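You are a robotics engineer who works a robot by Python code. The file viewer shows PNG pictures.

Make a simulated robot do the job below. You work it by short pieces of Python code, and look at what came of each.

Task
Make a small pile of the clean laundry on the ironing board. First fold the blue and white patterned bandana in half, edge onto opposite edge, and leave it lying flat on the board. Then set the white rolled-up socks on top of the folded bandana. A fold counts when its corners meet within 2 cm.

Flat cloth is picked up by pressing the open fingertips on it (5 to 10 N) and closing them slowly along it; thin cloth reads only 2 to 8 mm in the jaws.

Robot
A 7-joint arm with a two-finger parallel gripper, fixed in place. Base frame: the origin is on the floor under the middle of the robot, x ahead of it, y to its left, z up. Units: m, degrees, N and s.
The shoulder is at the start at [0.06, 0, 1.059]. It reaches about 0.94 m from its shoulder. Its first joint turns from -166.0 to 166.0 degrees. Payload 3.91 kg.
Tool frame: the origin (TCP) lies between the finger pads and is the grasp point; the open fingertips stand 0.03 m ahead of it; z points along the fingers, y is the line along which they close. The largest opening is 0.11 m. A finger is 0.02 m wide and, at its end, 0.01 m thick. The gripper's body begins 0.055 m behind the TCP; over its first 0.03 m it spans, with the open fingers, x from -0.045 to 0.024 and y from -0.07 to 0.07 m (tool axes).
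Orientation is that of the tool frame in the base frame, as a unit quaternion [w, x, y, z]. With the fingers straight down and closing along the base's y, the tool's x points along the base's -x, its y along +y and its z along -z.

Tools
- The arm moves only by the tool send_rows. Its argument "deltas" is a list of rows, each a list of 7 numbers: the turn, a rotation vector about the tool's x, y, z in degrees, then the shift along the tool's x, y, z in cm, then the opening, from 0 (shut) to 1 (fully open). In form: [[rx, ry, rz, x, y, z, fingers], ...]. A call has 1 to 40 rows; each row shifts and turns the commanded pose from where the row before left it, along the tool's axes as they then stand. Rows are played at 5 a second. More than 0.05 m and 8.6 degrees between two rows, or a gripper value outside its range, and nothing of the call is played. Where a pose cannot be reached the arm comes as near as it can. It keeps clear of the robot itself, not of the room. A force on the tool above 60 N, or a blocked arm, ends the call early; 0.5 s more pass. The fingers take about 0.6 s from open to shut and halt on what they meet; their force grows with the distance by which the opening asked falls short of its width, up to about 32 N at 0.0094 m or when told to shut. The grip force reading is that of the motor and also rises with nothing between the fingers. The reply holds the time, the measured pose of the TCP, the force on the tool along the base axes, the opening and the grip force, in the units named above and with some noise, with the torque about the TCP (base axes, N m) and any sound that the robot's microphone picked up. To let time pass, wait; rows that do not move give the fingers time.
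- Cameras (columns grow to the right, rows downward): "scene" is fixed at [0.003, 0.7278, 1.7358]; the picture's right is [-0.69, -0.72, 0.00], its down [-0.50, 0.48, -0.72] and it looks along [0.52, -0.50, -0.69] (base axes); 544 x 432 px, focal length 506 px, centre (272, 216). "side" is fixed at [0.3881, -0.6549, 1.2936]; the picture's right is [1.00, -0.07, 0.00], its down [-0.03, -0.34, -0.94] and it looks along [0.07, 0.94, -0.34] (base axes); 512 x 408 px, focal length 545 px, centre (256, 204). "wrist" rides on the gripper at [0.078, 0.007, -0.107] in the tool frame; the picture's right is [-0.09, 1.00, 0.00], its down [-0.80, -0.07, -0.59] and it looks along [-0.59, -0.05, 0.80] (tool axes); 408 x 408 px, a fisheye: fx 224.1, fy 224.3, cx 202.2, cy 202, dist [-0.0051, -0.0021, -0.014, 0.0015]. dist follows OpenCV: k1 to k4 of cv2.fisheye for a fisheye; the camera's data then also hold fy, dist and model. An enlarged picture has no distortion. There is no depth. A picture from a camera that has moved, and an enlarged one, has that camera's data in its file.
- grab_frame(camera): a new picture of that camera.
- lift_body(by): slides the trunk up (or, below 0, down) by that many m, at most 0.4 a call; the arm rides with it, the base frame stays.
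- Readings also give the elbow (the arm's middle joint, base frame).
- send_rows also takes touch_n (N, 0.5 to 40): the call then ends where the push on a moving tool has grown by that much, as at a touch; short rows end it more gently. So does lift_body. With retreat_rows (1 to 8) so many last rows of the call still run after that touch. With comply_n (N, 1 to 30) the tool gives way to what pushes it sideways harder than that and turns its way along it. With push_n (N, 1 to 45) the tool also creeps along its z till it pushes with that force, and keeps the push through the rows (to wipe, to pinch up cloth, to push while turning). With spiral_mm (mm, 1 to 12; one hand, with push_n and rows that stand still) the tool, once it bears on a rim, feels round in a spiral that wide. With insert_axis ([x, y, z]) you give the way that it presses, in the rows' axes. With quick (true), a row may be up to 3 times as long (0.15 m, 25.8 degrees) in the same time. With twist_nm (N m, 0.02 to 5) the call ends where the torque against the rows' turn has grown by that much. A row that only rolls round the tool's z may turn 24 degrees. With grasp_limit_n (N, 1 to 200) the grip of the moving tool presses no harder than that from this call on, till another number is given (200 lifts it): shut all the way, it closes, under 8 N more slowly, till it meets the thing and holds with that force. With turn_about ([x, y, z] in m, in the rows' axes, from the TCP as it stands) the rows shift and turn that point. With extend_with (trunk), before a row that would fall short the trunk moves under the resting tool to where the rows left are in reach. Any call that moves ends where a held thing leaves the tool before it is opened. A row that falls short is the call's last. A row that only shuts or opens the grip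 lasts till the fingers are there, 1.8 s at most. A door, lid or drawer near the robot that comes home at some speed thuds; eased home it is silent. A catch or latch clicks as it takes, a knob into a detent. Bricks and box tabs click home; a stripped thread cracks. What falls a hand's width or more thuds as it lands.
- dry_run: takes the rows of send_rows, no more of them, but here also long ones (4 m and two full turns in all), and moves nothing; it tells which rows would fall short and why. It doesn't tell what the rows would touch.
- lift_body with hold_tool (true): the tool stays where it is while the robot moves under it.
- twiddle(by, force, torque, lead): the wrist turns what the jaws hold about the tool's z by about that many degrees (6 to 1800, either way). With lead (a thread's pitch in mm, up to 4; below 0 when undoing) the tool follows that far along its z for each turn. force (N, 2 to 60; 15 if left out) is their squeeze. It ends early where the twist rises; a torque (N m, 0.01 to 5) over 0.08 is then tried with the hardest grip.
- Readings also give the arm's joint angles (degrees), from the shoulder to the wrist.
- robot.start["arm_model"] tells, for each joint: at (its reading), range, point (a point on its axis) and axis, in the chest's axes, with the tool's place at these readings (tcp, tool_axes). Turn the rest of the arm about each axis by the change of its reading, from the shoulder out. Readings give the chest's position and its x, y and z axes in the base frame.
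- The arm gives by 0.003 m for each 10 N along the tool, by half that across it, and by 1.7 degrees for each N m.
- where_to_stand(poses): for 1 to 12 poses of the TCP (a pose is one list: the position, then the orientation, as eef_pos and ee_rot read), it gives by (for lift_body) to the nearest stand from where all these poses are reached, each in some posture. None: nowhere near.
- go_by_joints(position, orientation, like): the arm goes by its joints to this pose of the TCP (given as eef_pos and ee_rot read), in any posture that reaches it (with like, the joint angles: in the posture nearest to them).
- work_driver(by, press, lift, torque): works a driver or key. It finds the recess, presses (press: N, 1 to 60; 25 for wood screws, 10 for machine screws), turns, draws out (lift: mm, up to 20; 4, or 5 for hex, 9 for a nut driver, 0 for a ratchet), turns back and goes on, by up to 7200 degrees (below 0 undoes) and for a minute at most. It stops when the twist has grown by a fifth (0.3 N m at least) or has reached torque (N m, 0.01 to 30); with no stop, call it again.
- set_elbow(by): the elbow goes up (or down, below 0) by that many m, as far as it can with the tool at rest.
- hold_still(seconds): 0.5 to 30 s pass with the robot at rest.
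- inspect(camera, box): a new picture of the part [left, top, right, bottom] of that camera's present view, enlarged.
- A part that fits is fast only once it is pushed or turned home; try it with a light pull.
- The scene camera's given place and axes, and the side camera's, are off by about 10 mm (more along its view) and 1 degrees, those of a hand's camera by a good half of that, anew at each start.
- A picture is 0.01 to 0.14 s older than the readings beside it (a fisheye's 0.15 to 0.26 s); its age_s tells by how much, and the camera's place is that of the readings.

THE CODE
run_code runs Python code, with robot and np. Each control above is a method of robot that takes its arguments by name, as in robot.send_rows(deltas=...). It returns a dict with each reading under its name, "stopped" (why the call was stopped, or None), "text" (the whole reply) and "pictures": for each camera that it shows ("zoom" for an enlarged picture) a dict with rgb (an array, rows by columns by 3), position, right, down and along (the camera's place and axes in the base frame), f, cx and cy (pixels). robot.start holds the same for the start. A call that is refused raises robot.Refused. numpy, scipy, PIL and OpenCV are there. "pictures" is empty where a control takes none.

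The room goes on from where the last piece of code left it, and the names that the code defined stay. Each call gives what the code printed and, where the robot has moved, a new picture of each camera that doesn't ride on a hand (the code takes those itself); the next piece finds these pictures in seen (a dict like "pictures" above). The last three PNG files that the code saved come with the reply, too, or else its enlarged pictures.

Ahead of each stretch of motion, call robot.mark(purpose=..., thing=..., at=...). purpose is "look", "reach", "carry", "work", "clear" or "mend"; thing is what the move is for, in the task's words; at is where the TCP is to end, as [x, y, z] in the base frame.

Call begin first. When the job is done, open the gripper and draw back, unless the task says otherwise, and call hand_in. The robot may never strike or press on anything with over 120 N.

Request:
begin()

```text
The code runs in /workdir/runs/start0.
clock: 0.0
eef_pos: [0.4977, 0.1083, 1.1468]
ee_rot: [0.0, 0.0, 1.0, 0.0]
force: [0.7, -0.7, -1.1]
wrist_torque: [0.04, -0.02, 0.02]
grip_width: 0.1101
finger_force: 0.1
joint angles: [-17.6, 10.6, -4.1, 97.8, 0.8, 71.7, 13.3]
elbow: [0.16, 0.0299, 1.4266]
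trunk travel left (down, up): [-0.504, 0.106]
chest position: [0.0004, -0.0003, 1.0592]
chest axes: [[1.0, -0.0004, 0.0], [0.0004, 1.0, -0.0001], [0.0, 0.0001, 1.0]]
at 0 s; pictures: scene, side
```

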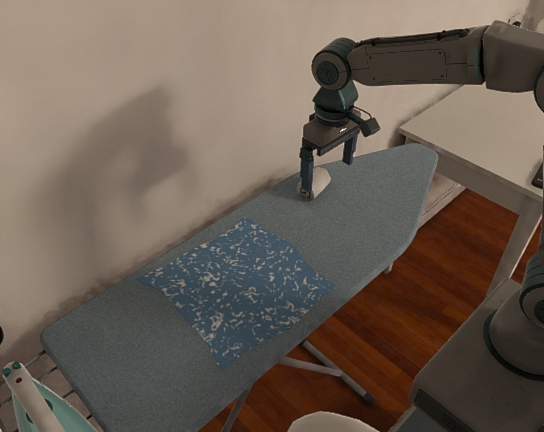

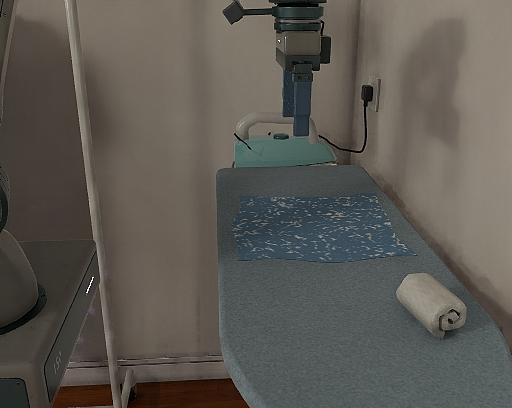

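```python
print(robot.start.keys())
print(robot.start['arm_model'])
for k,v in robot.start['pictures'].items():
    print(k,{a:b for a,b in v.items() if a!='rgb'})
from PIL import Image
w=robot.grab_frame(camera='wrist')
W0=w['pictures']['wrist']
print({a:b for a,b in W0.items() if a!='rgb'})
Image.fromarray(W0['rgb']).resize((1020,1020),Image.BICUBIC).save('w0.png')
z1=robot.inspect(camera='scene',box=[120,190,350,380])['pictures']['zoom']
z2=robot.inspect(camera='side',box=[220,160,480,360])['pictures']['zoom']
for z in (z1,z2): print(z['rgb'].shape,{a:b for a,b in z.items() if a!='rgb'})
Image.fromarray(z1['rgb']).save('z1.png');Image.fromarray(z2['rgb']).save('z2.png')
```

```text
dict_keys(['stopped', 'text', 'clock', 'eef_pos', 'ee_rot', 'force', 'wrist_torque', 'grip_width', 'finger_force', 'joint angles', 'elbow', 'trunk travel left (down, up)', 'chest position', 'chest axes', 'pictures', 'arm_model'])
{'at': [-17.58, 10.57, -4.08, 97.76, 0.79, 71.7, 13.35], 'range': [[-164.0, 164.0], [-84.0, 118.0], [-147.0, 147.0], [2.0, 147.0], [-164.0, 164.0], [-115.0, 115.0], [-172.0, 172.0]], 'point': [[0.06, -0.0001, -0.1599], [0.06, -0.0001, 0.0001], [0.0799, 0.0062, 0.1121], [0.1625, 0.0295, 0.3667], [0.2774, 0.0573, 0.3674], [0.4973, 0.1093, 0.2927], [0.4973, 0.1093, 0.2227]], 'axis': [[0.0, 0.0001, -1.0], [-0.302, 0.9533, 0.0001], [0.1748, 0.0553, 0.9831], [-0.2346, 0.972, -0.0129], [0.9239, 0.2188, -0.3139], [-0.2304, 0.9731, 0.0002], [0.0001, 0.0002, -1.0]], 'slides': [False, False, False, False, False, False, False], 'tcp': [0.4973, 0.1094, 0.0877], 'tool_axes': [[-1.0, 0.0005, -0.0001], [0.0005, 1.0, 0.0002], [0.0001, 0.0002, -1.0]]}
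scene {'position': array([0.003 , 0.7278, 1.7358]), 'right': array([-0.6946, -0.7194,  0.    ]), 'down': array([-0.4964,  0.4793, -0.7238]), 'along': array([ 0.5207, -0.5028, -0.69  ]), 'f': 505.6, 'cx': 272.0, 'cy': 216.0, 'age_s': 0.025}
wrist {'position': array([0.4198, 0.1164, 1.2542]), 'right': array([0.0889, 0.996 , 0.001 ]), 'down': array([ 0.8012, -0.0721,  0.594 ]), 'along': array([ 0.5916, -0.052 , -0.8045]), 'f': 224.1, 'cx': 202.2, 'cy': 202.0, 'fy': 224.3, 'dist': array([-0.0051, -0.0021, -0.014 ,  0.0015]), 'model': 'fisheye', 'age_s': 0.178}
side {'position': array([ 0.3881, -0.6549,  1.2936]), 'right': array([ 0.9973, -0.074 ,  0.    ]), 'down': array([-0.0253, -0.3406, -0.9399]), 'along': array([ 0.0696,  0.9373, -0.3416]), 'f': 545.1, 'cx': 256.0, 'cy': 204.0, 'age_s': 0.04}
{'position': array([0.4198, 0.1164, 1.2542]), 'right': array([0.0889, 0.996 , 0.001 ]), 'down': array([ 0.8012, -0.0721,  0.594 ]), 'along': array([ 0.5916, -0.052 , -0.8045]), 'f': 224.1, 'cx': 202.2, 'cy': 202.0, 'fy': 224.3, 'dist': array([-0.0051, -0.0021, -0.014 ,  0.0015]), 'model': 'fisheye', 'age_s': 0.178}
(432, 544, 3) {'position': array([0.003 , 0.7278, 1.7358]), 'right': array([-0.6946, -0.7194,  0.    ]), 'down': array([-0.4964,  0.4793, -0.7238]), 'along': array([ 0.5207, -0.5028, -0.69  ]), 'f': 1149.5, 'cx': 356.1, 'cy': 59.1, 'age_s': 0.025}
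(408, 512, 3) {'position': array([ 0.3881, -0.6549,  1.2936]), 'right': array([ 0.9973, -0.074 ,  0.    ]), 'down': array([-0.0253, -0.3406, -0.9399]), 'along': array([ 0.0696,  0.9373, -0.3416]), 'f': 1073.3, 'cx': 70.9, 'cy': 93.7, 'age_s': 0.04}
at 0 s; pictures: w0.png, z1.png, z2.png
```

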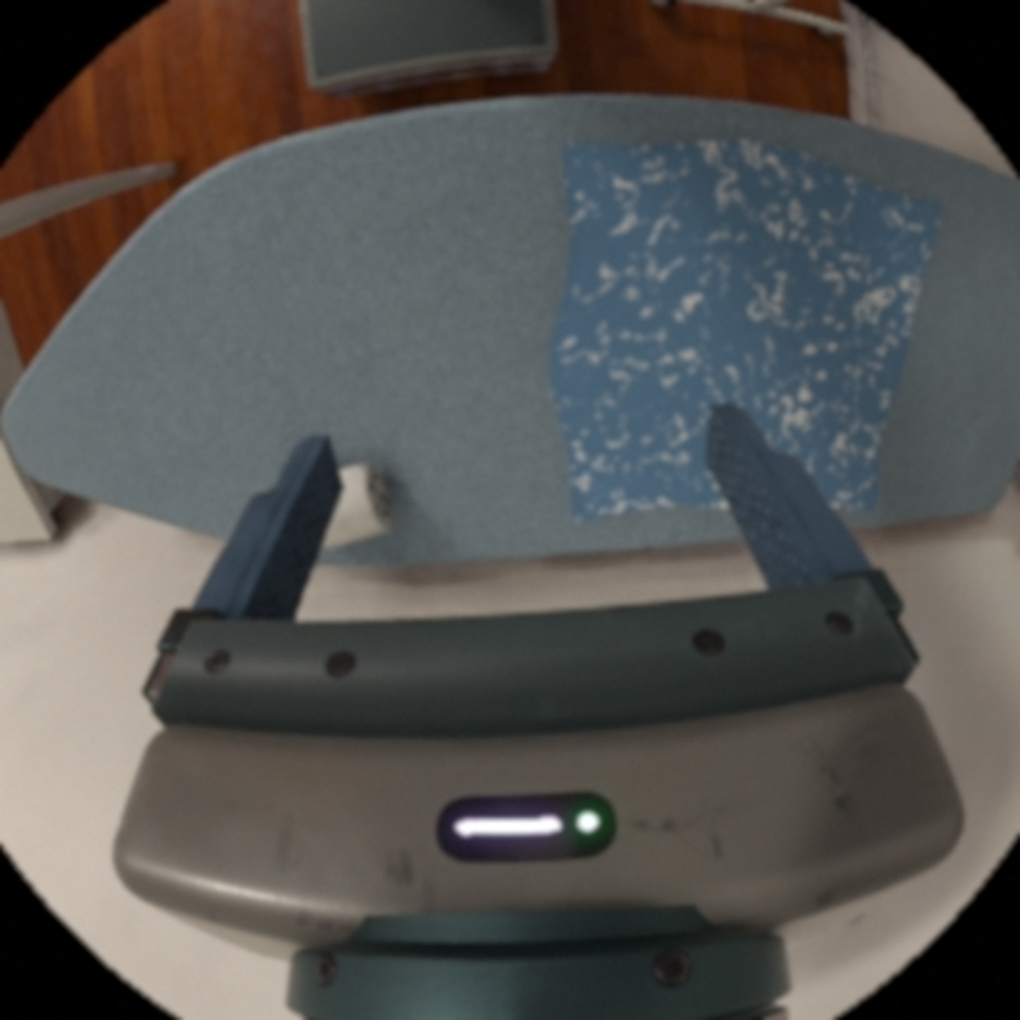

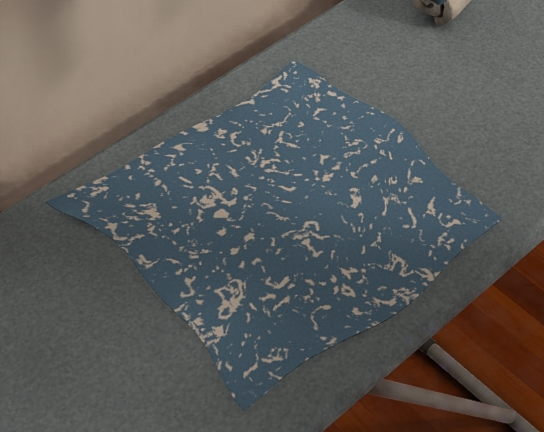

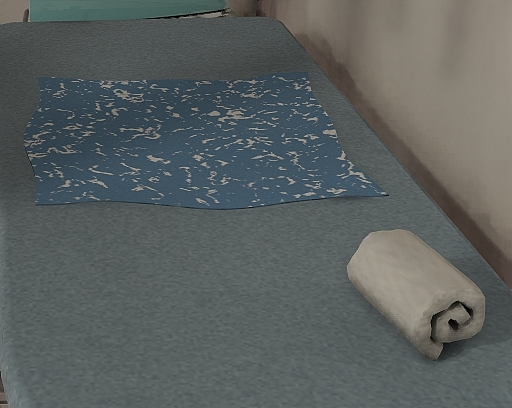

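```python
import cv2
from scipy.spatial.transform import Rotation as Rot
def ray(c,u,v):
    if c.get('model')=='fisheye':
        K=np.array([[c['f'],0,c['cx']],[0,c['fy'],c['cy']],[0,0,1]])
        x,y=cv2.fisheye.undistortPoints(np.array([[[u,v]]],float),K,np.array(c['dist'],float))[0,0]
    else: x,y=(u-c['cx'])/c['f'],(v-c['cy'])/c['f']
    d=x*np.array(c['right'])+y*np.array(c['down'])+np.array(c['along'])
    return np.array(c['position']),d/np.linalg.norm(d)
def tri(rs):
    A=sum(np.eye(3)-np.outer(d,d) for p,d in rs);b=sum((np.eye(3)-np.outer(d,d))@p for p,d in rs)
    X=np.linalg.solve(A,b)
    return X,[round(float(np.linalg.norm(np.cross(X-p,d))),4) for p,d in rs]
def onz(c,u,v,z):
    p,d=ray(c,u,v);return p+d*(z-p[2])/d[2]
def proj(c,P):
    P=np.atleast_2d(P)-np.array(c['position'])
    X=np.stack([P@c['right'],P@c['down'],P@c['along']],-1)
    if c.get('model')=='fisheye':
        r=np.hypot(X[:,0],X[:,1]);th=np.arctan2(r,X[:,2]);k=c['dist']
        td=th*(1+k[0]*th**2+k[1]*th**4+k[2]*th**6+k[3]*th**8)
        return np.stack([c['cx']+c['f']*td*X[:,0]/r,c['cy']+c['fy']*td*X[:,1]/r],-1)
    return np.stack([c['cx']+c['f']*X[:,0]/X[:,2],c['cy']+c['f']*X[:,1]/X[:,2]],-1)
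np.set_printoptions(precision=4,suppress=True)
pts={'A':((47,203),(307,72),(876,512)),'B':((295,60),(389,195),(574,522)),'C':((501,220),(35,204),(564,144)),'D':((244,409),(38,77),(942,203))}
for k,(a,b,c) in pts.items():
    rs=[ray(z1,*a),ray(z2,*b),ray(W0,c[0]/2.5-.3,c[1]/2.5-.3)]
    print(k,tri(rs),tri(rs[:2]),tri(rs[1:]),tri([rs[0],rs[2]]))
z3=robot.inspect(camera='side',box=[380,255,490,345])['pictures']['zoom']
z4=robot.inspect(camera='scene',box=[270,145,360,217])['pictures']['zoom']
z5=robot.inspect(camera='wrist',box=[200,35,390,225])['pictures']['zoom']
```

```text
A (array([0.723 , 0.4515, 0.8937]), [0.0187, 0.0183, 0.0063]) (array([0.7206, 0.4556, 0.8961]), [0.018, 0.018]) (array([0.7215, 0.4345, 0.9096]), [0.0084, 0.0084]) (array([0.7237, 0.4521, 0.8792]), [0.0096, 0.0096])
B (array([0.7073, 0.1498, 0.8904]), [0.0173, 0.0159, 0.0029]) (array([0.7067, 0.1521, 0.8901]), [0.0165, 0.0165]) (array([0.7117, 0.1469, 0.8985]), [0.0072, 0.0072]) (array([0.7067, 0.1478, 0.8785]), [0.0093, 0.0093])
C (array([0.4107, 0.1579, 0.8895]), [0.0172, 0.0122, 0.0092]) (array([0.406 , 0.1646, 0.8912]), [0.0136, 0.0136]) (array([0.4181, 0.151 , 0.9033]), [0.0, 0.0]) (array([0.4111, 0.1508, 0.8627]), [0.0079, 0.0079])
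D (array([0.4257, 0.4581, 0.8938]), [0.0165, 0.0165, 0.01]) (array([0.4212, 0.4641, 0.8998]), [0.015, 0.015]) (array([0.4316, 0.4217, 0.9211]), [0.0014, 0.0014]) (array([0.4245, 0.4586, 0.8756]), [0.0079, 0.0079])
at 0 s; pictures: 005_zoom.png, 006_zoom.png, 007_zoom.png
```

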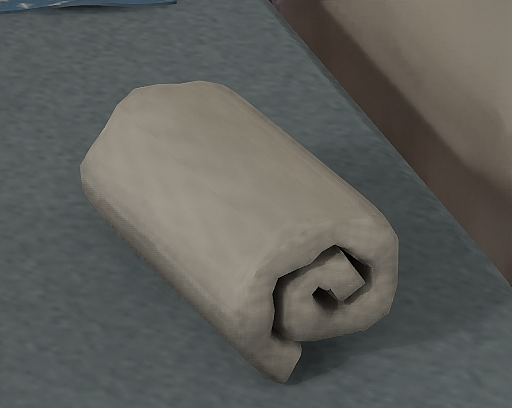

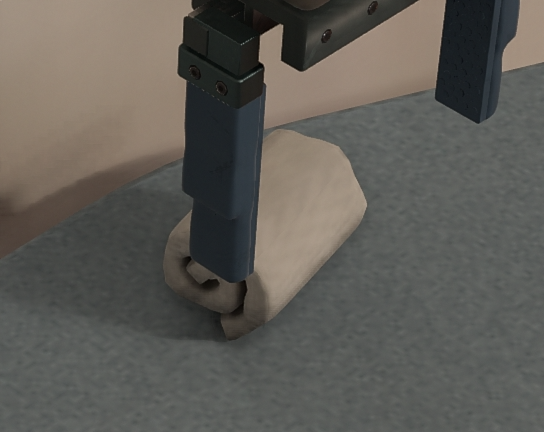

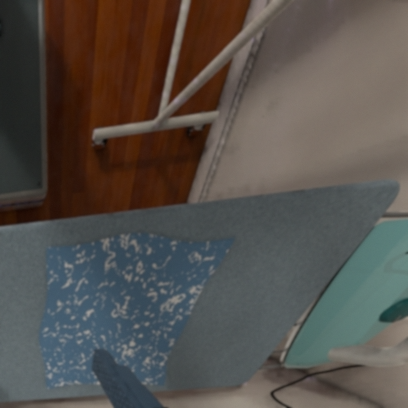

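```python
z6=robot.inspect(camera='side',box=[250,75,340,147])['pictures']['zoom']
tcp0=np.array(robot.start['eef_pos'])
def show(c,P=None,name='a.png',s=2):
    im=cv2.resize(np.ascontiguousarray(c['rgb']),None,fx=s,fy=s,interpolation=cv2.INTER_CUBIC)
    if P is not None:
        for u,v in proj(c,np.array(P)):
            cv2.circle(im,(int(round((u+.5)*s-.5)),int(round((v+.5)*s-.5))),3,(255,0,0),-1)
    Image.fromarray(im).save(name)
tips=[tcp0+[sx*.01,sy,-.03] for sy in(-.065,-.055,.055,.065) for sx in(-1,1)]
show(z6,tips,'a.png');show(z4,tips,'b.png');show(W0,tips,'c.png',3)
print(proj(z6,np.array(tips)),proj(z4,np.array(tips)),proj(W0,np.array(tips)))
```

```text
[[238.9708 413.6777]
 [323.7692 412.1273]
 [233.2298 403.3572]
 [316.9541 401.8464]
 [178.5932 305.1386]
 [252.0781 303.9777]
 [174.2884 297.4001]
 [246.9653 296.2649]] [[475.552   68.4681]
 [430.1524  42.9455]
 [456.4072  80.9765]
 [410.9794  55.2026]
 [232.6232 227.1863]
 [187.0085 198.3848]
 [210.9983 241.315 ]
 [165.3794 212.2121]] [[111.2429 172.1428]
 [118.6636 194.4008]
 [123.3898 170.6069]
 [130.2973 193.3377]
 [277.5906 158.1182]
 [275.3599 182.382 ]
 [290.7304 157.6515]
 [287.7908 181.6412]]
at 0 s; pictures: a.png, b.png, c.png
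```

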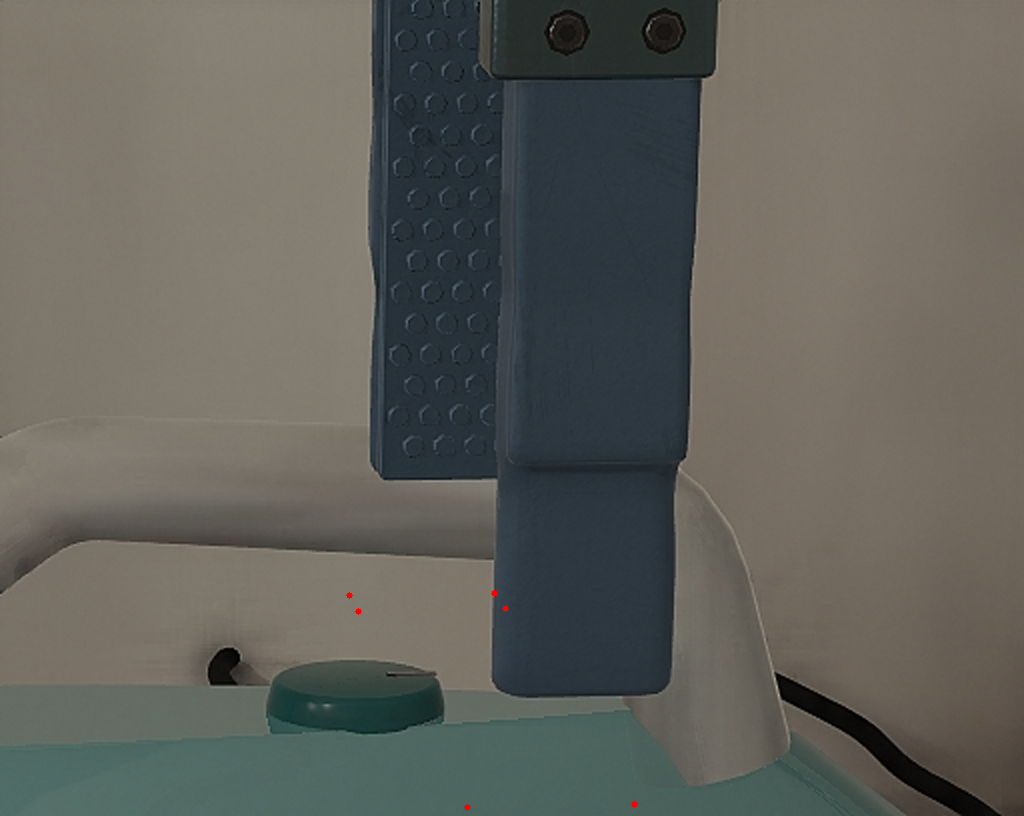

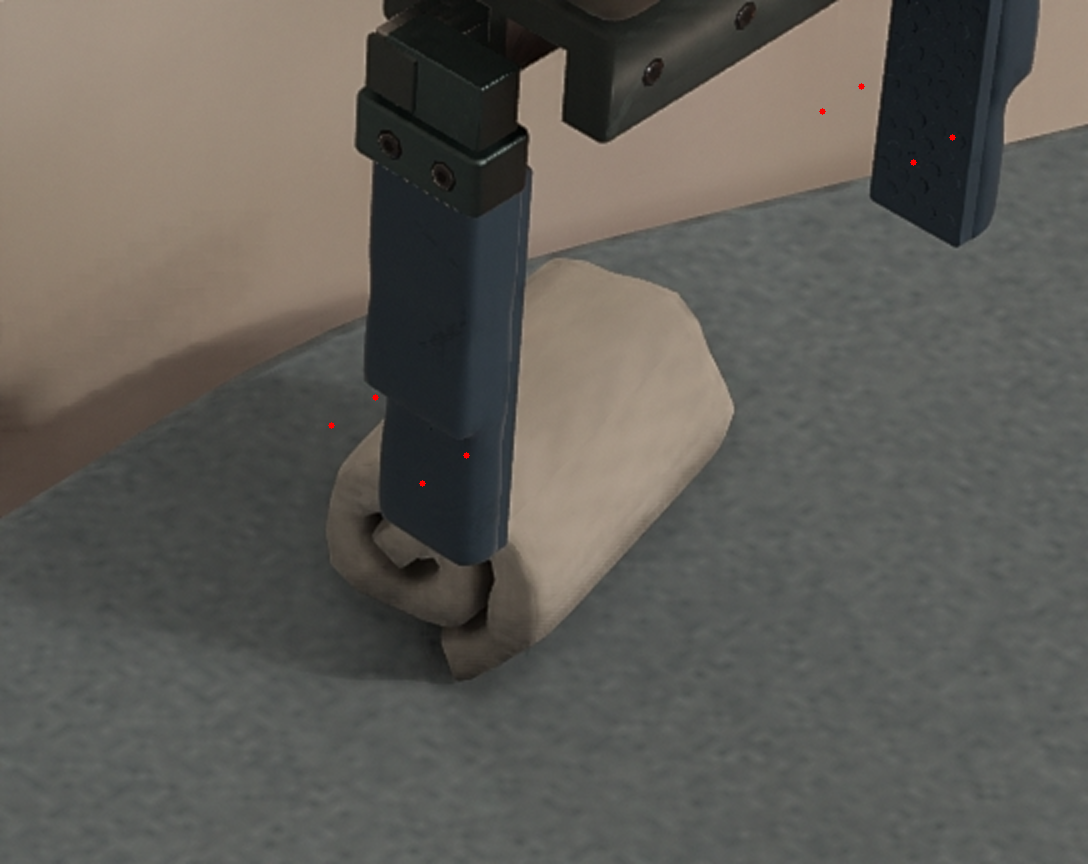

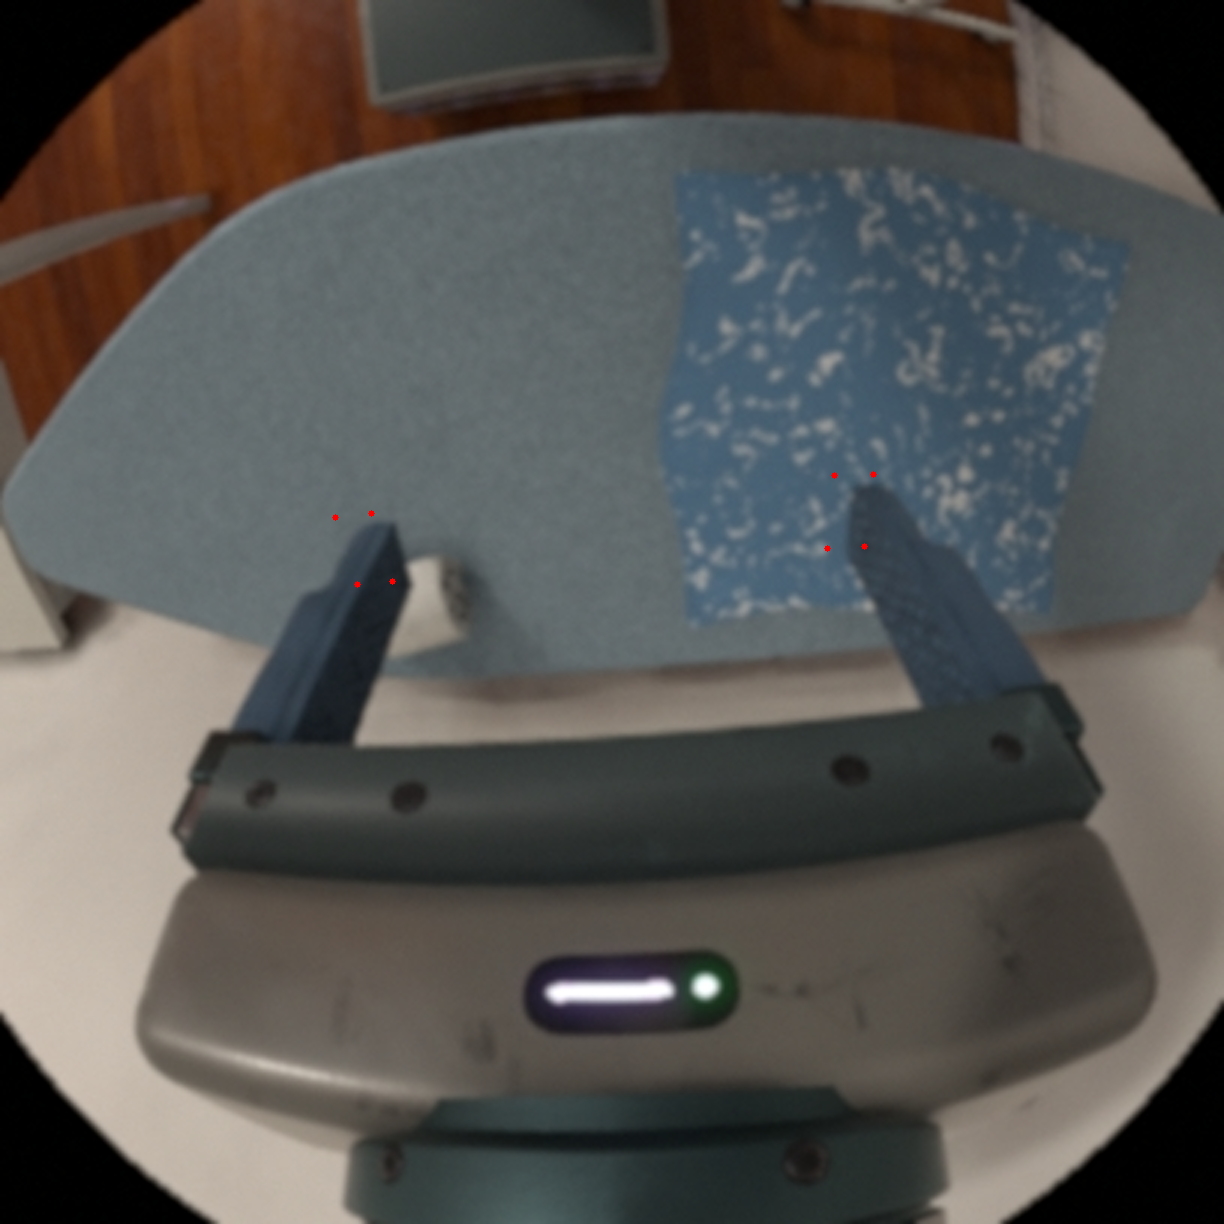

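```python
from scipy.optimize import least_squares
def corr(c,p):
    M=np.stack([c['right'],c['down'],c['along']],1)
    M2=M@Rot.from_rotvec(p[:3]).as_matrix()
    d=dict(c);d['right'],d['down'],d['along']=M2.T;d['position']=np.array(c['position'])+M@p[3:6];return d
def px(u,v,s): return ((u+.5)/s-.5,(v+.5)/s-.5)
known=[('side',z6,px(585,696,2),tcp0+[0,-.063,-.03],3),('side',z6,px(383,478,2),tcp0+[-.01,.055,-.03],3),
('scene',z4,px(871,198,2),tcp0+[.01,-.055,-.03],3),('scene',z4,px(958,246,2),tcp0+[-.01,-.055,-.03],3),('scene',z4,px(507,546,2),tcp0+[-.01,.055,-.03],3),
('wrist',W0,px(394,523,3),tcp0+[-.01,-.055,-.03],1),('wrist',W0,px(411,585,3),tcp0+[.01,-.055,-.03],1),('wrist',W0,px(853,488,3),tcp0+[-.01,.055,-.03],1),('wrist',W0,px(848,556,3),tcp0+[.01,.055,-.03],1)]
free={k:[('scene',z1,a,1.5),('side',z2,b,1.5),('wrist',W0,px(*c,2.5),.8)] for k,(a,b,c) in pts.items()}
idx={'scene':0,'side':6,'wrist':12}
def BA(zb=None):
    names=list(free)
    x0=np.r_[np.zeros(18),.885,np.concatenate([onz(free[n][0][1],*free[n][0][2],.885)[:2] for n in names])]
    sig=np.r_[[np.radians(.8)]*3,.008,.008,.015,[np.radians(.8)]*3,.008,.008,.015,[np.radians(.5)]*3,.004,.004,.007]
    def res(x):
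        r=[x[:18]/sig]
        for n,c,uv,P,s in known: r.append((proj(corr(c,x[idx[n]:idx[n]+6]),P)[0]-uv)/s)
        for i,k in enumerate(names):
            P=np.r_[x[19+2*i:21+2*i],x[18]]
            for n,c,uv,s in free[k]: r.append((proj(corr(c,x[idx[n]:idx[n]+6]),P)[0]-uv)/s)
        if zb: r.append([(x[18]-zb)/.001])
        return np.concatenate(r)
    s=least_squares(res,x0,x_scale=.01)
    x=s.x;cov=np.linalg.inv(s.jac.T@s.jac)
    print('cost',s.cost,'z',x[18],'+-',cov[18,18]**.5,'maxres',abs(s.fun[18:]).max())
    for n,i in idx.items(): print(n,np.degrees(x[i:i+3]),x[i+3:i+6])
    for i,k in enumerate(names[:8]): print(k,x[19+2*i:21+2*i],np.sqrt(np.diag(cov))[19+2*i:21+2*i])
    return {n:x[i:i+6] for n,i in idx.items()},x[18]
CAL,ZB=BA()
def top(c,z,x0=.33,x1=.80,y0=.05,y1=.55,res=.0005):
    # rows: x decreasing downward ; cols: y decreasing rightward
    xs=np.arange(x1,x0,-res);ys=np.arange(y1,y0,-res)
    X,Y=np.meshgrid(xs,ys,indexing='ij')
    uv=proj(c,np.stack([X.ravel(),Y.ravel(),np.full(X.size,z)],1)).astype(np.float32)
    im=cv2.remap(np.ascontiguousarray(c['rgb']),uv[:,0].reshape(X.shape),uv[:,1].reshape(X.shape),cv2.INTER_CUBIC)
    im=np.clip(im*1.4,0,255).astype(np.uint8)
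    for x in np.arange(np.ceil(x0/.05)*.05,x1,.05):
        r=int(round((x1-x)/res));cv2.putText(im,'%.2f'%x,(2,r),0,.45,(255,255,0),1)
        for y in np.arange(np.ceil(y0/.05)*.05,y1,.05):
            cc=int(round((y1-y)/res));cv2.drawMarker(im,(cc,r),(255,255,0),0,7,1)
    for y in np.arange(np.ceil(y0/.05)*.05,y1,.05): cv2.putText(im,'%.2f'%y,(int((y1-y)/res)-15,12),0,.45,(255,255,0),1)
    return im
Image.fromarray(top(corr(z1,CAL['scene']),ZB)).save('a.png')
Image.fromarray(top(corr(z2,CAL['side']),ZB)).save('b.png')
Image.fromarray(top(corr(W0,CAL['wrist']),ZB)).save('c.png')
```

```text
cost 7.23933856924893 z 0.8841975185201394 +- 0.0027841451595287453 maxres 1.1536420995633705
scene [ 0.6972 -0.2701 -0.1812] [-0.0011 -0.0029  0.0104]
side [-1.3374 -0.2604 -0.0385] [ 0.0008 -0.0023  0.0022]
wrist [-0.0928 -0.0791 -0.0491] [-0.005  -0.0022 -0.0012]
A [0.728  0.4462] [0.0036 0.0038]
B [0.7136 0.1427] [0.003 0.002]
C [0.415 0.148] [0.0013 0.0015]
D [0.4294 0.4494] [0.0019 0.0034]
at 0 s; pictures: a.png, b.png, c.png
```

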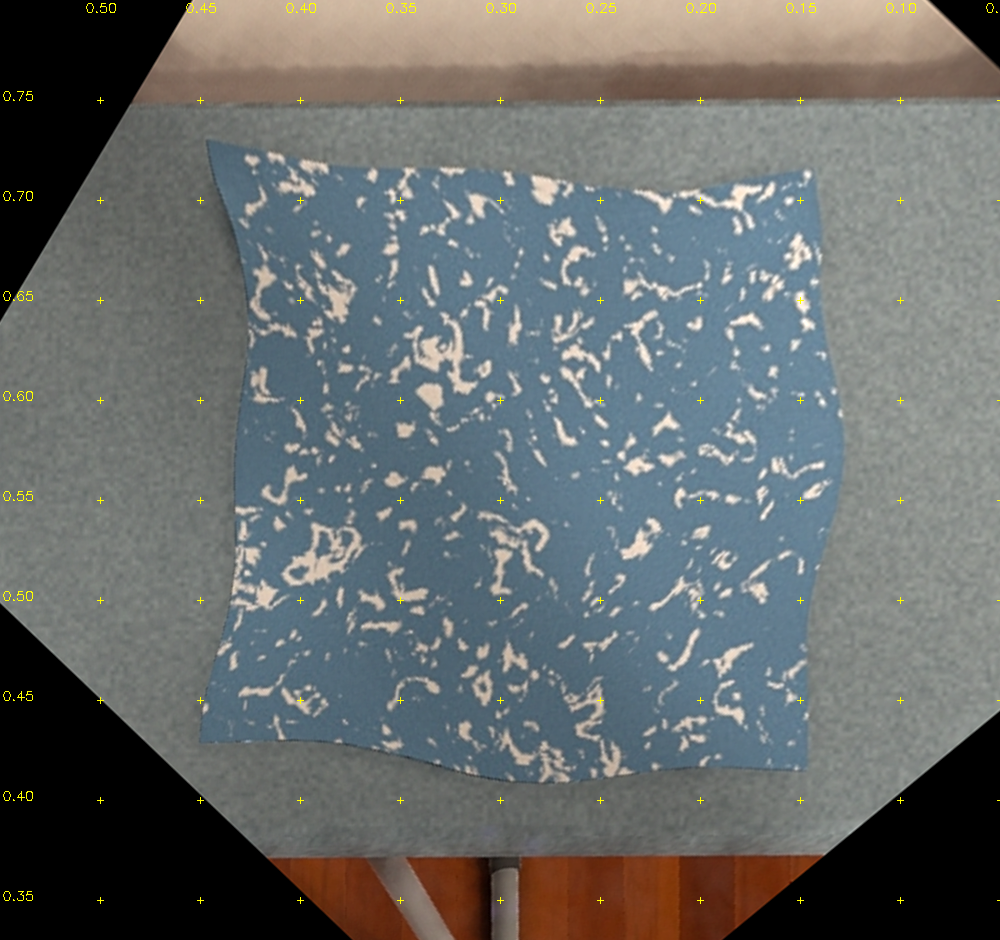

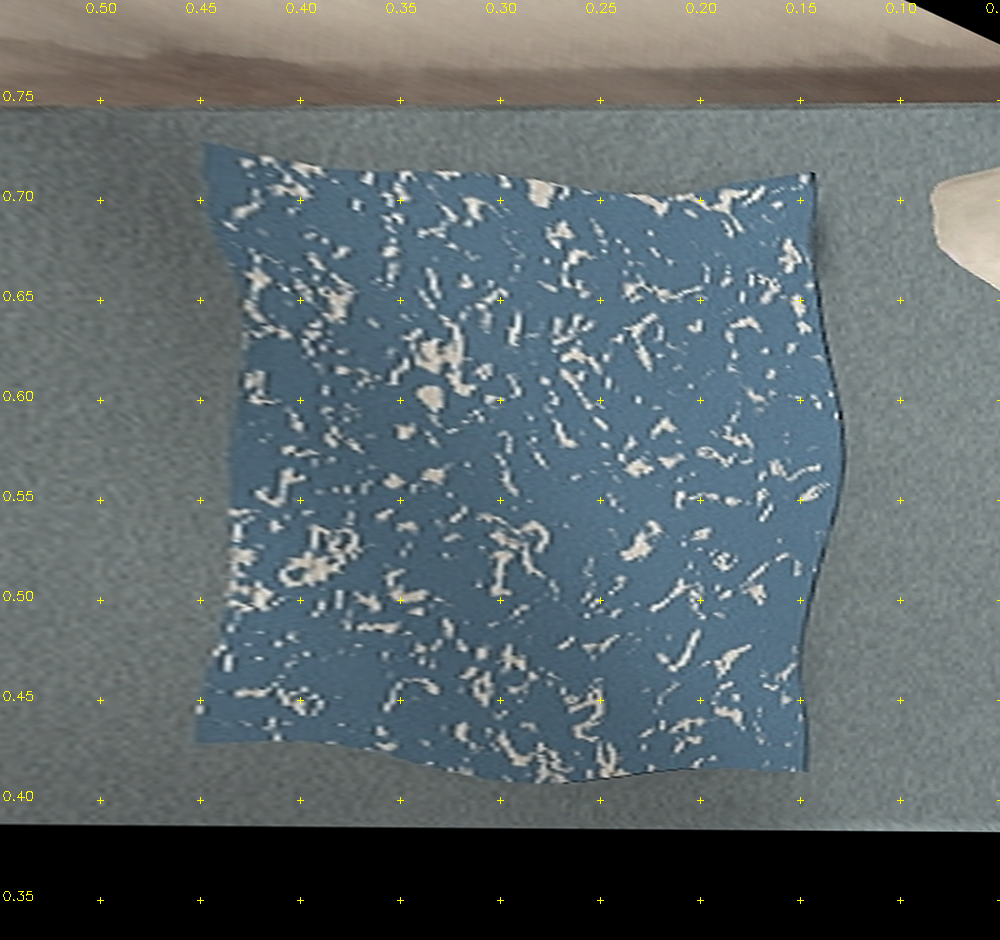

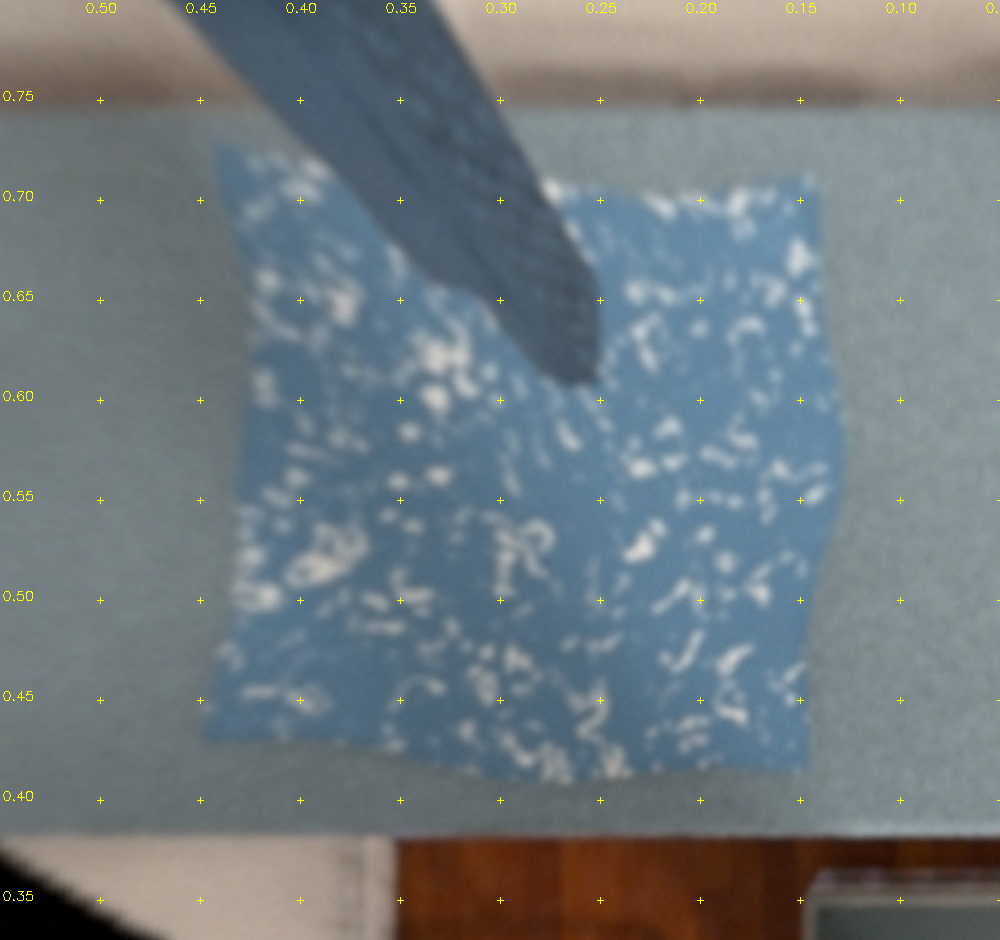

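```python
def zoom(cam,box):
    z=robot.inspect(camera=cam,box=[int(round(b)) for b in box])['pictures']['zoom']
    return z if cam=='wrist' else corr(z,CAL[cam])
a=zoom('side',[230,215,330,295]);b=zoom('side',[320,215,420,295])
show(a,None,'a.png');show(b,None,'b.png')
S0=corr(robot.start['pictures']['scene'],CAL['scene']);D0=corr(robot.start['pictures']['side'],CAL['side'])
Image.fromarray(np.vstack([top(S0,ZB,.25,.85,-.55,1.0,.0015),top(D0,ZB,.25,.85,-.55,1.0,.0015)])).save('c.png')
print('side wall foot',onz(D0,170,383,0),onz(D0,70,387,0))
p,d=ray(D0,356,100);yw=onz(D0,170,383,0)[1];print('room corner',p+d*(yw-p[1])/d[1])
```

```text
side wall foot [0.1926 0.9373 0.    ] [-0.1564  0.941   0.    ]
room corner [0.7962 0.9373 0.9953]
at 0 s; pictures: a.png, b.png, c.png
```

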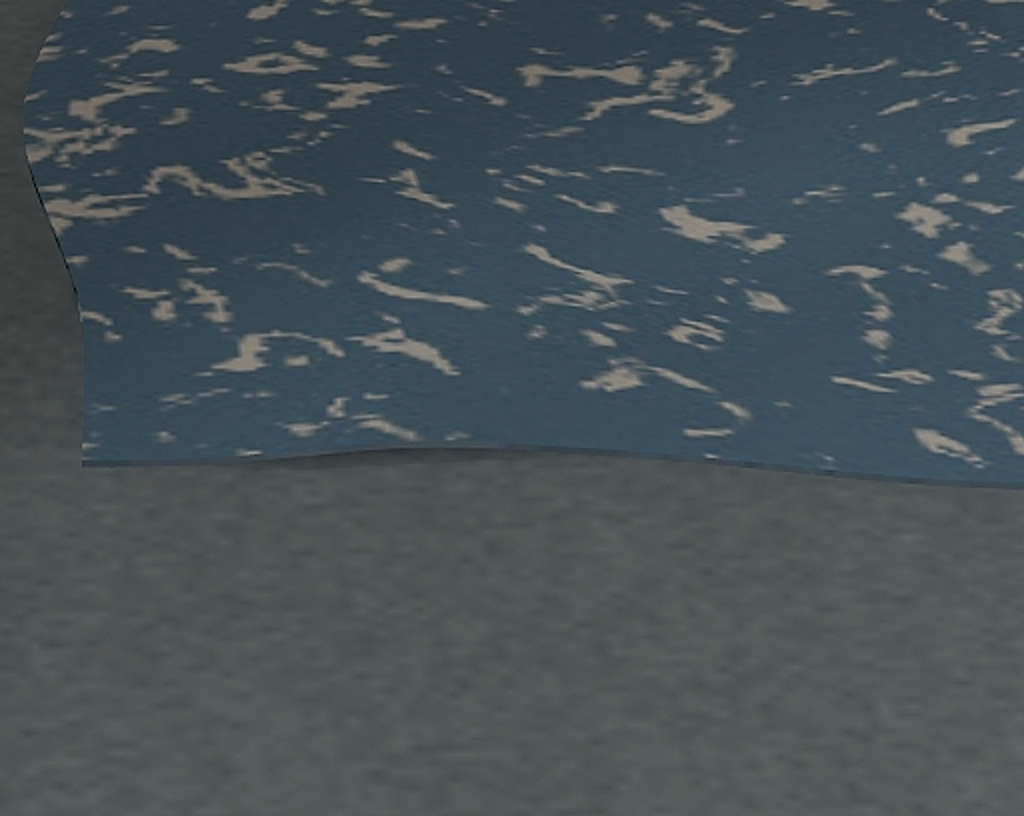

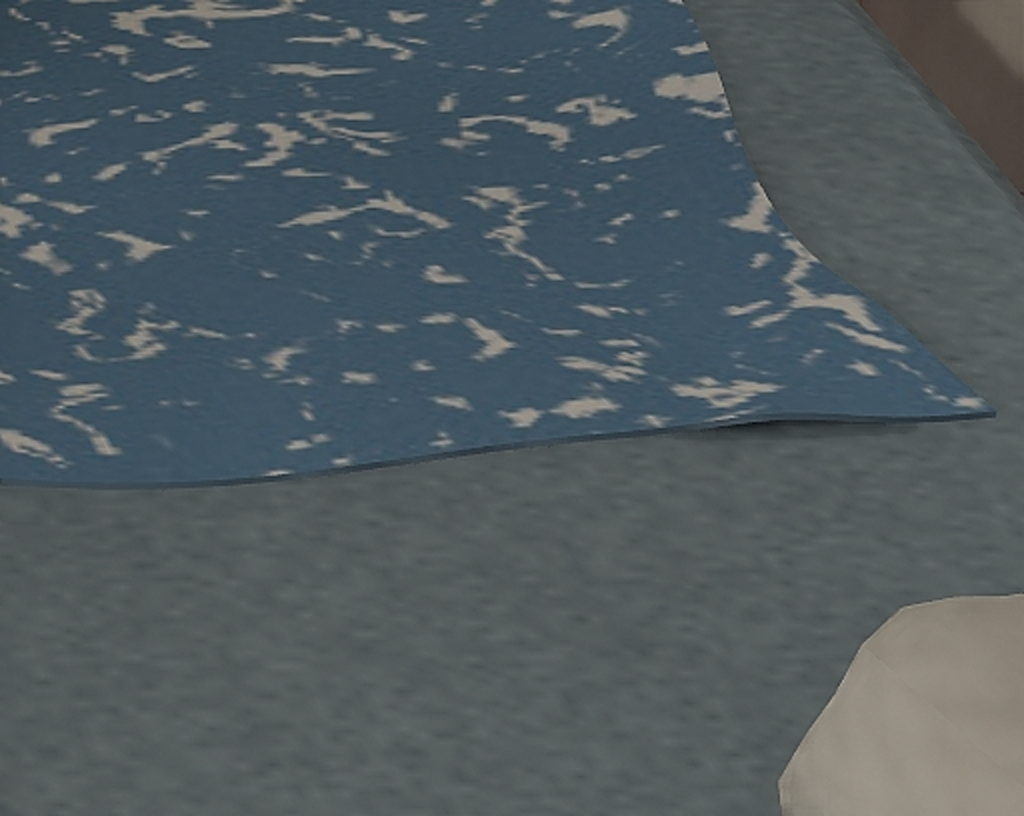

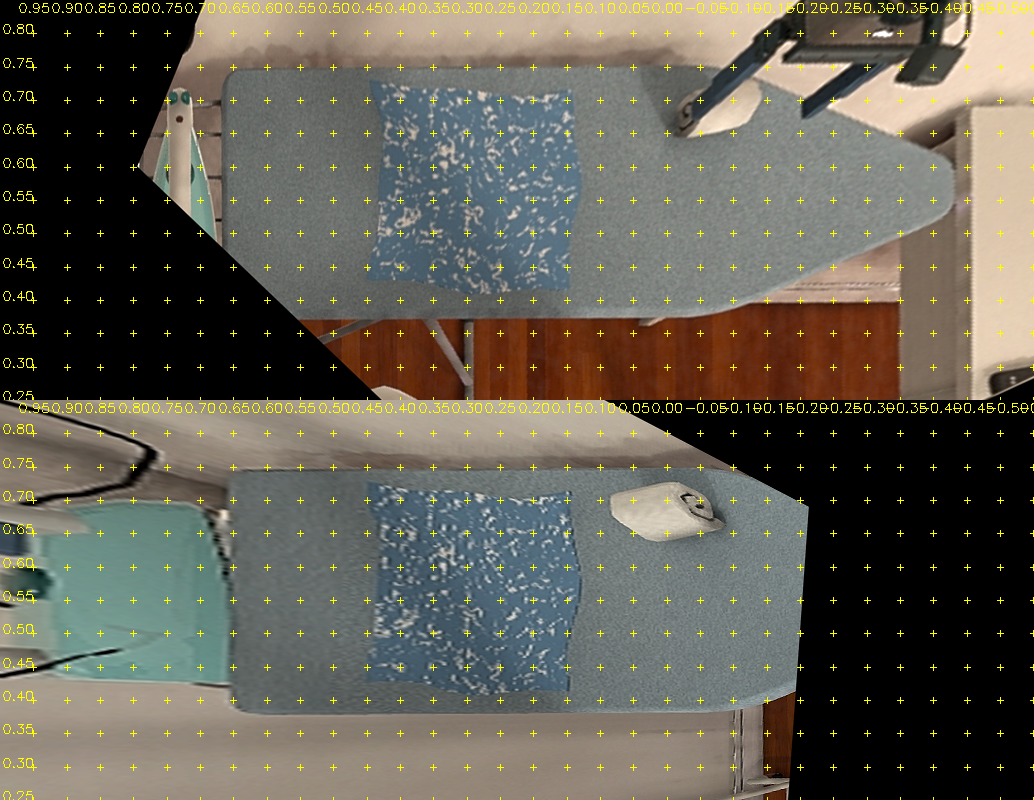

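```python
from scipy.spatial.transform import Slerp
from scipy.interpolate import CubicSpline, PchipInterpolator
last=robot.start
def R_of(r): q=r['ee_rot'];return Rot.from_quat([q[1],q[2],q[3],q[0]])
RD=Rot.from_quat([0,1,0,0])
def ori(yaw=0,tilt=0): # tilt>0: wrist leans to +y
    return Rot.from_euler('z',yaw,degrees=True)*Rot.from_euler('x',-tilt,degrees=True)*RD
def rows_of(poses,start=None):
    p,R=(np.array(last['eef_pos']),R_of(last)) if start is None else start
    out=[]
    for P,Q,g in poses:
        out.append([*np.degrees((R.inv()*Q).as_rotvec()),*(R.inv().apply(np.array(P)-p)*100),float(np.clip(g,0,1))]);p,R=np.array(P),Q
    return [[float(v) for v in r] for r in out]
def path(wps,g0=None,step=.035,astep=6.5):
    # smooth path through waypoints (pos,rot,grip), eased at both ends
    P=[np.array(last['eef_pos'])]+[np.array(w[0],float) for w in wps];Q=[R_of(last)]+[w[1] for w in wps]
    G=[last['grip_width']/.11 if g0 is None else g0]+[w[2] for w in wps]
    d=[max(np.linalg.norm(P[i+1]-P[i])/step,np.degrees((Q[i].inv()*Q[i+1]).magnitude())/astep,.2) for i in range(len(wps))]
    t=np.r_[0,np.cumsum(d)];n=int(np.ceil(t[-1]))+2
    v=np.minimum(1,np.minimum(np.arange(1,n+1),np.arange(n,0,-1))/3);s=np.minimum(np.cumsum(v)/v.sum()*t[-1],t[-1])
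    sp=PchipInterpolator(t,np.array(P));sl=Slerp(t,Rot.concatenate(Q))
    return [(sp(x),sl(x),np.interp(x,t,G)) for x in s]
def send(rows,**k):
    global last
    last=robot.send_rows(deltas=rows,**k)
    print({a:last[a] for a in ('stopped','clock','eef_pos','ee_rot','force','wrist_torque','grip_width','finger_force')})
    return last
YAW=-1.0
def tcp_from_tip(tip,R): return np.array(tip)-R.apply([0,0,.03])
P0=np.array([.565,.159,ZB+.03+.015])
# check the fold's end pose
for tl in (45,60):
    Re=ori(YAW,tl)
    print(robot.dry_run(deltas=rows_of([(P0,ori(YAW),.45),(tcp_from_tip([.57,.3,ZB+.11],ori(YAW,20)),ori(YAW,20),0),(tcp_from_tip([.577,.41,ZB+.02],Re),Re,0)]))['text'])
robot.mark(purpose='reach',thing='blue and white patterned bandana',at=[.565,.159,ZB+.03])
send(rows_of(path([(P0+[-.004,-.003,.05],ori(YAW),.455),(P0,ori(YAW),.455)],step=.042)))
print(last['text'],last['pictures'].keys())
def wrist(): return corr(robot.grab_frame(camera='wrist')['pictures']['wrist'],CAL['wrist'])
def tipsP():
    w=last['grip_width']/2;R=R_of(last)
    return [np.array(last['eef_pos'])+R.apply([sx*.01,sy,.03]) for sy in(-w-.01,-w,w,w+.01) for sx in(-1,1)]
def zat(cam,P,half=50):
    c=S0 if cam=='scene' else D0
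    u,v=proj(c,np.array(P))[0];return zoom(cam,[u-half,v-half*.795,u+half,v+half*.795])
W1=wrist();show(W1,tipsP(),'a.png',3)
show(zat('side',[.565,.16,ZB+.01]),tipsP(),'b.png');show(zat('scene',[.565,.16,ZB+.01]),tipsP(),'c.png')
```

```text
would fall short: row 3 (row 3: the arm is stretched; short by 0.05 m and 8.0 degrees; no clear posture reaches the last pose from here; it does with the tool turned by [21.0, -15.0, 15.0] degrees about the base axes; with extend_with the robot looks for a place from which the rows are in reach)
would fall short: row 3 (row 3: joint 6 at its end (1 is at the shoulder); short by 0.073 m and 18.0 degrees; no clear posture reaches the last pose from here; with extend_with the robot looks for a place from which the rows are in reach)
{'stopped': None, 'clock': 2.1, 'eef_pos': [0.5646, 0.1613, 0.9282], 'ee_rot': [-0.001, 0.007, 1.0, 0.002], 'force': [0.1, 0.2, -0.8], 'wrist_torque': [0.02, 0.01, 0.01], 'grip_width': 0.0501, 'finger_force': 0.0}
clock: 2.1
eef_pos: [0.5646, 0.1613, 0.9282]
ee_rot: [-0.001, 0.007, 1.0, 0.002]
force: [0.1, 0.2, -0.8]
wrist_torque: [0.02, 0.01, 0.01]
grip_width: 0.0501
finger_force: 0.0
joint angles: [-19.2, 35.2, -2.2, 98.4, 2.0, 46.5, 16.8]
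elbow: [0.2981, 0.0832, 1.3503]
joints allow a turn about the tool's z of: [200.0, -240.0]
trunk travel left (down, up): [-0.504, 0.106]
chest position: [0.0004, -0.0002, 1.0592]
chest axes: [[1.0, 0.0, 0.0], [0.0, 1.0, -0.0001], [0.0, 0.0001, 1.0]] dict_keys([])
at 2 s; pictures: scene, side, a.png, b.png, c.png
```

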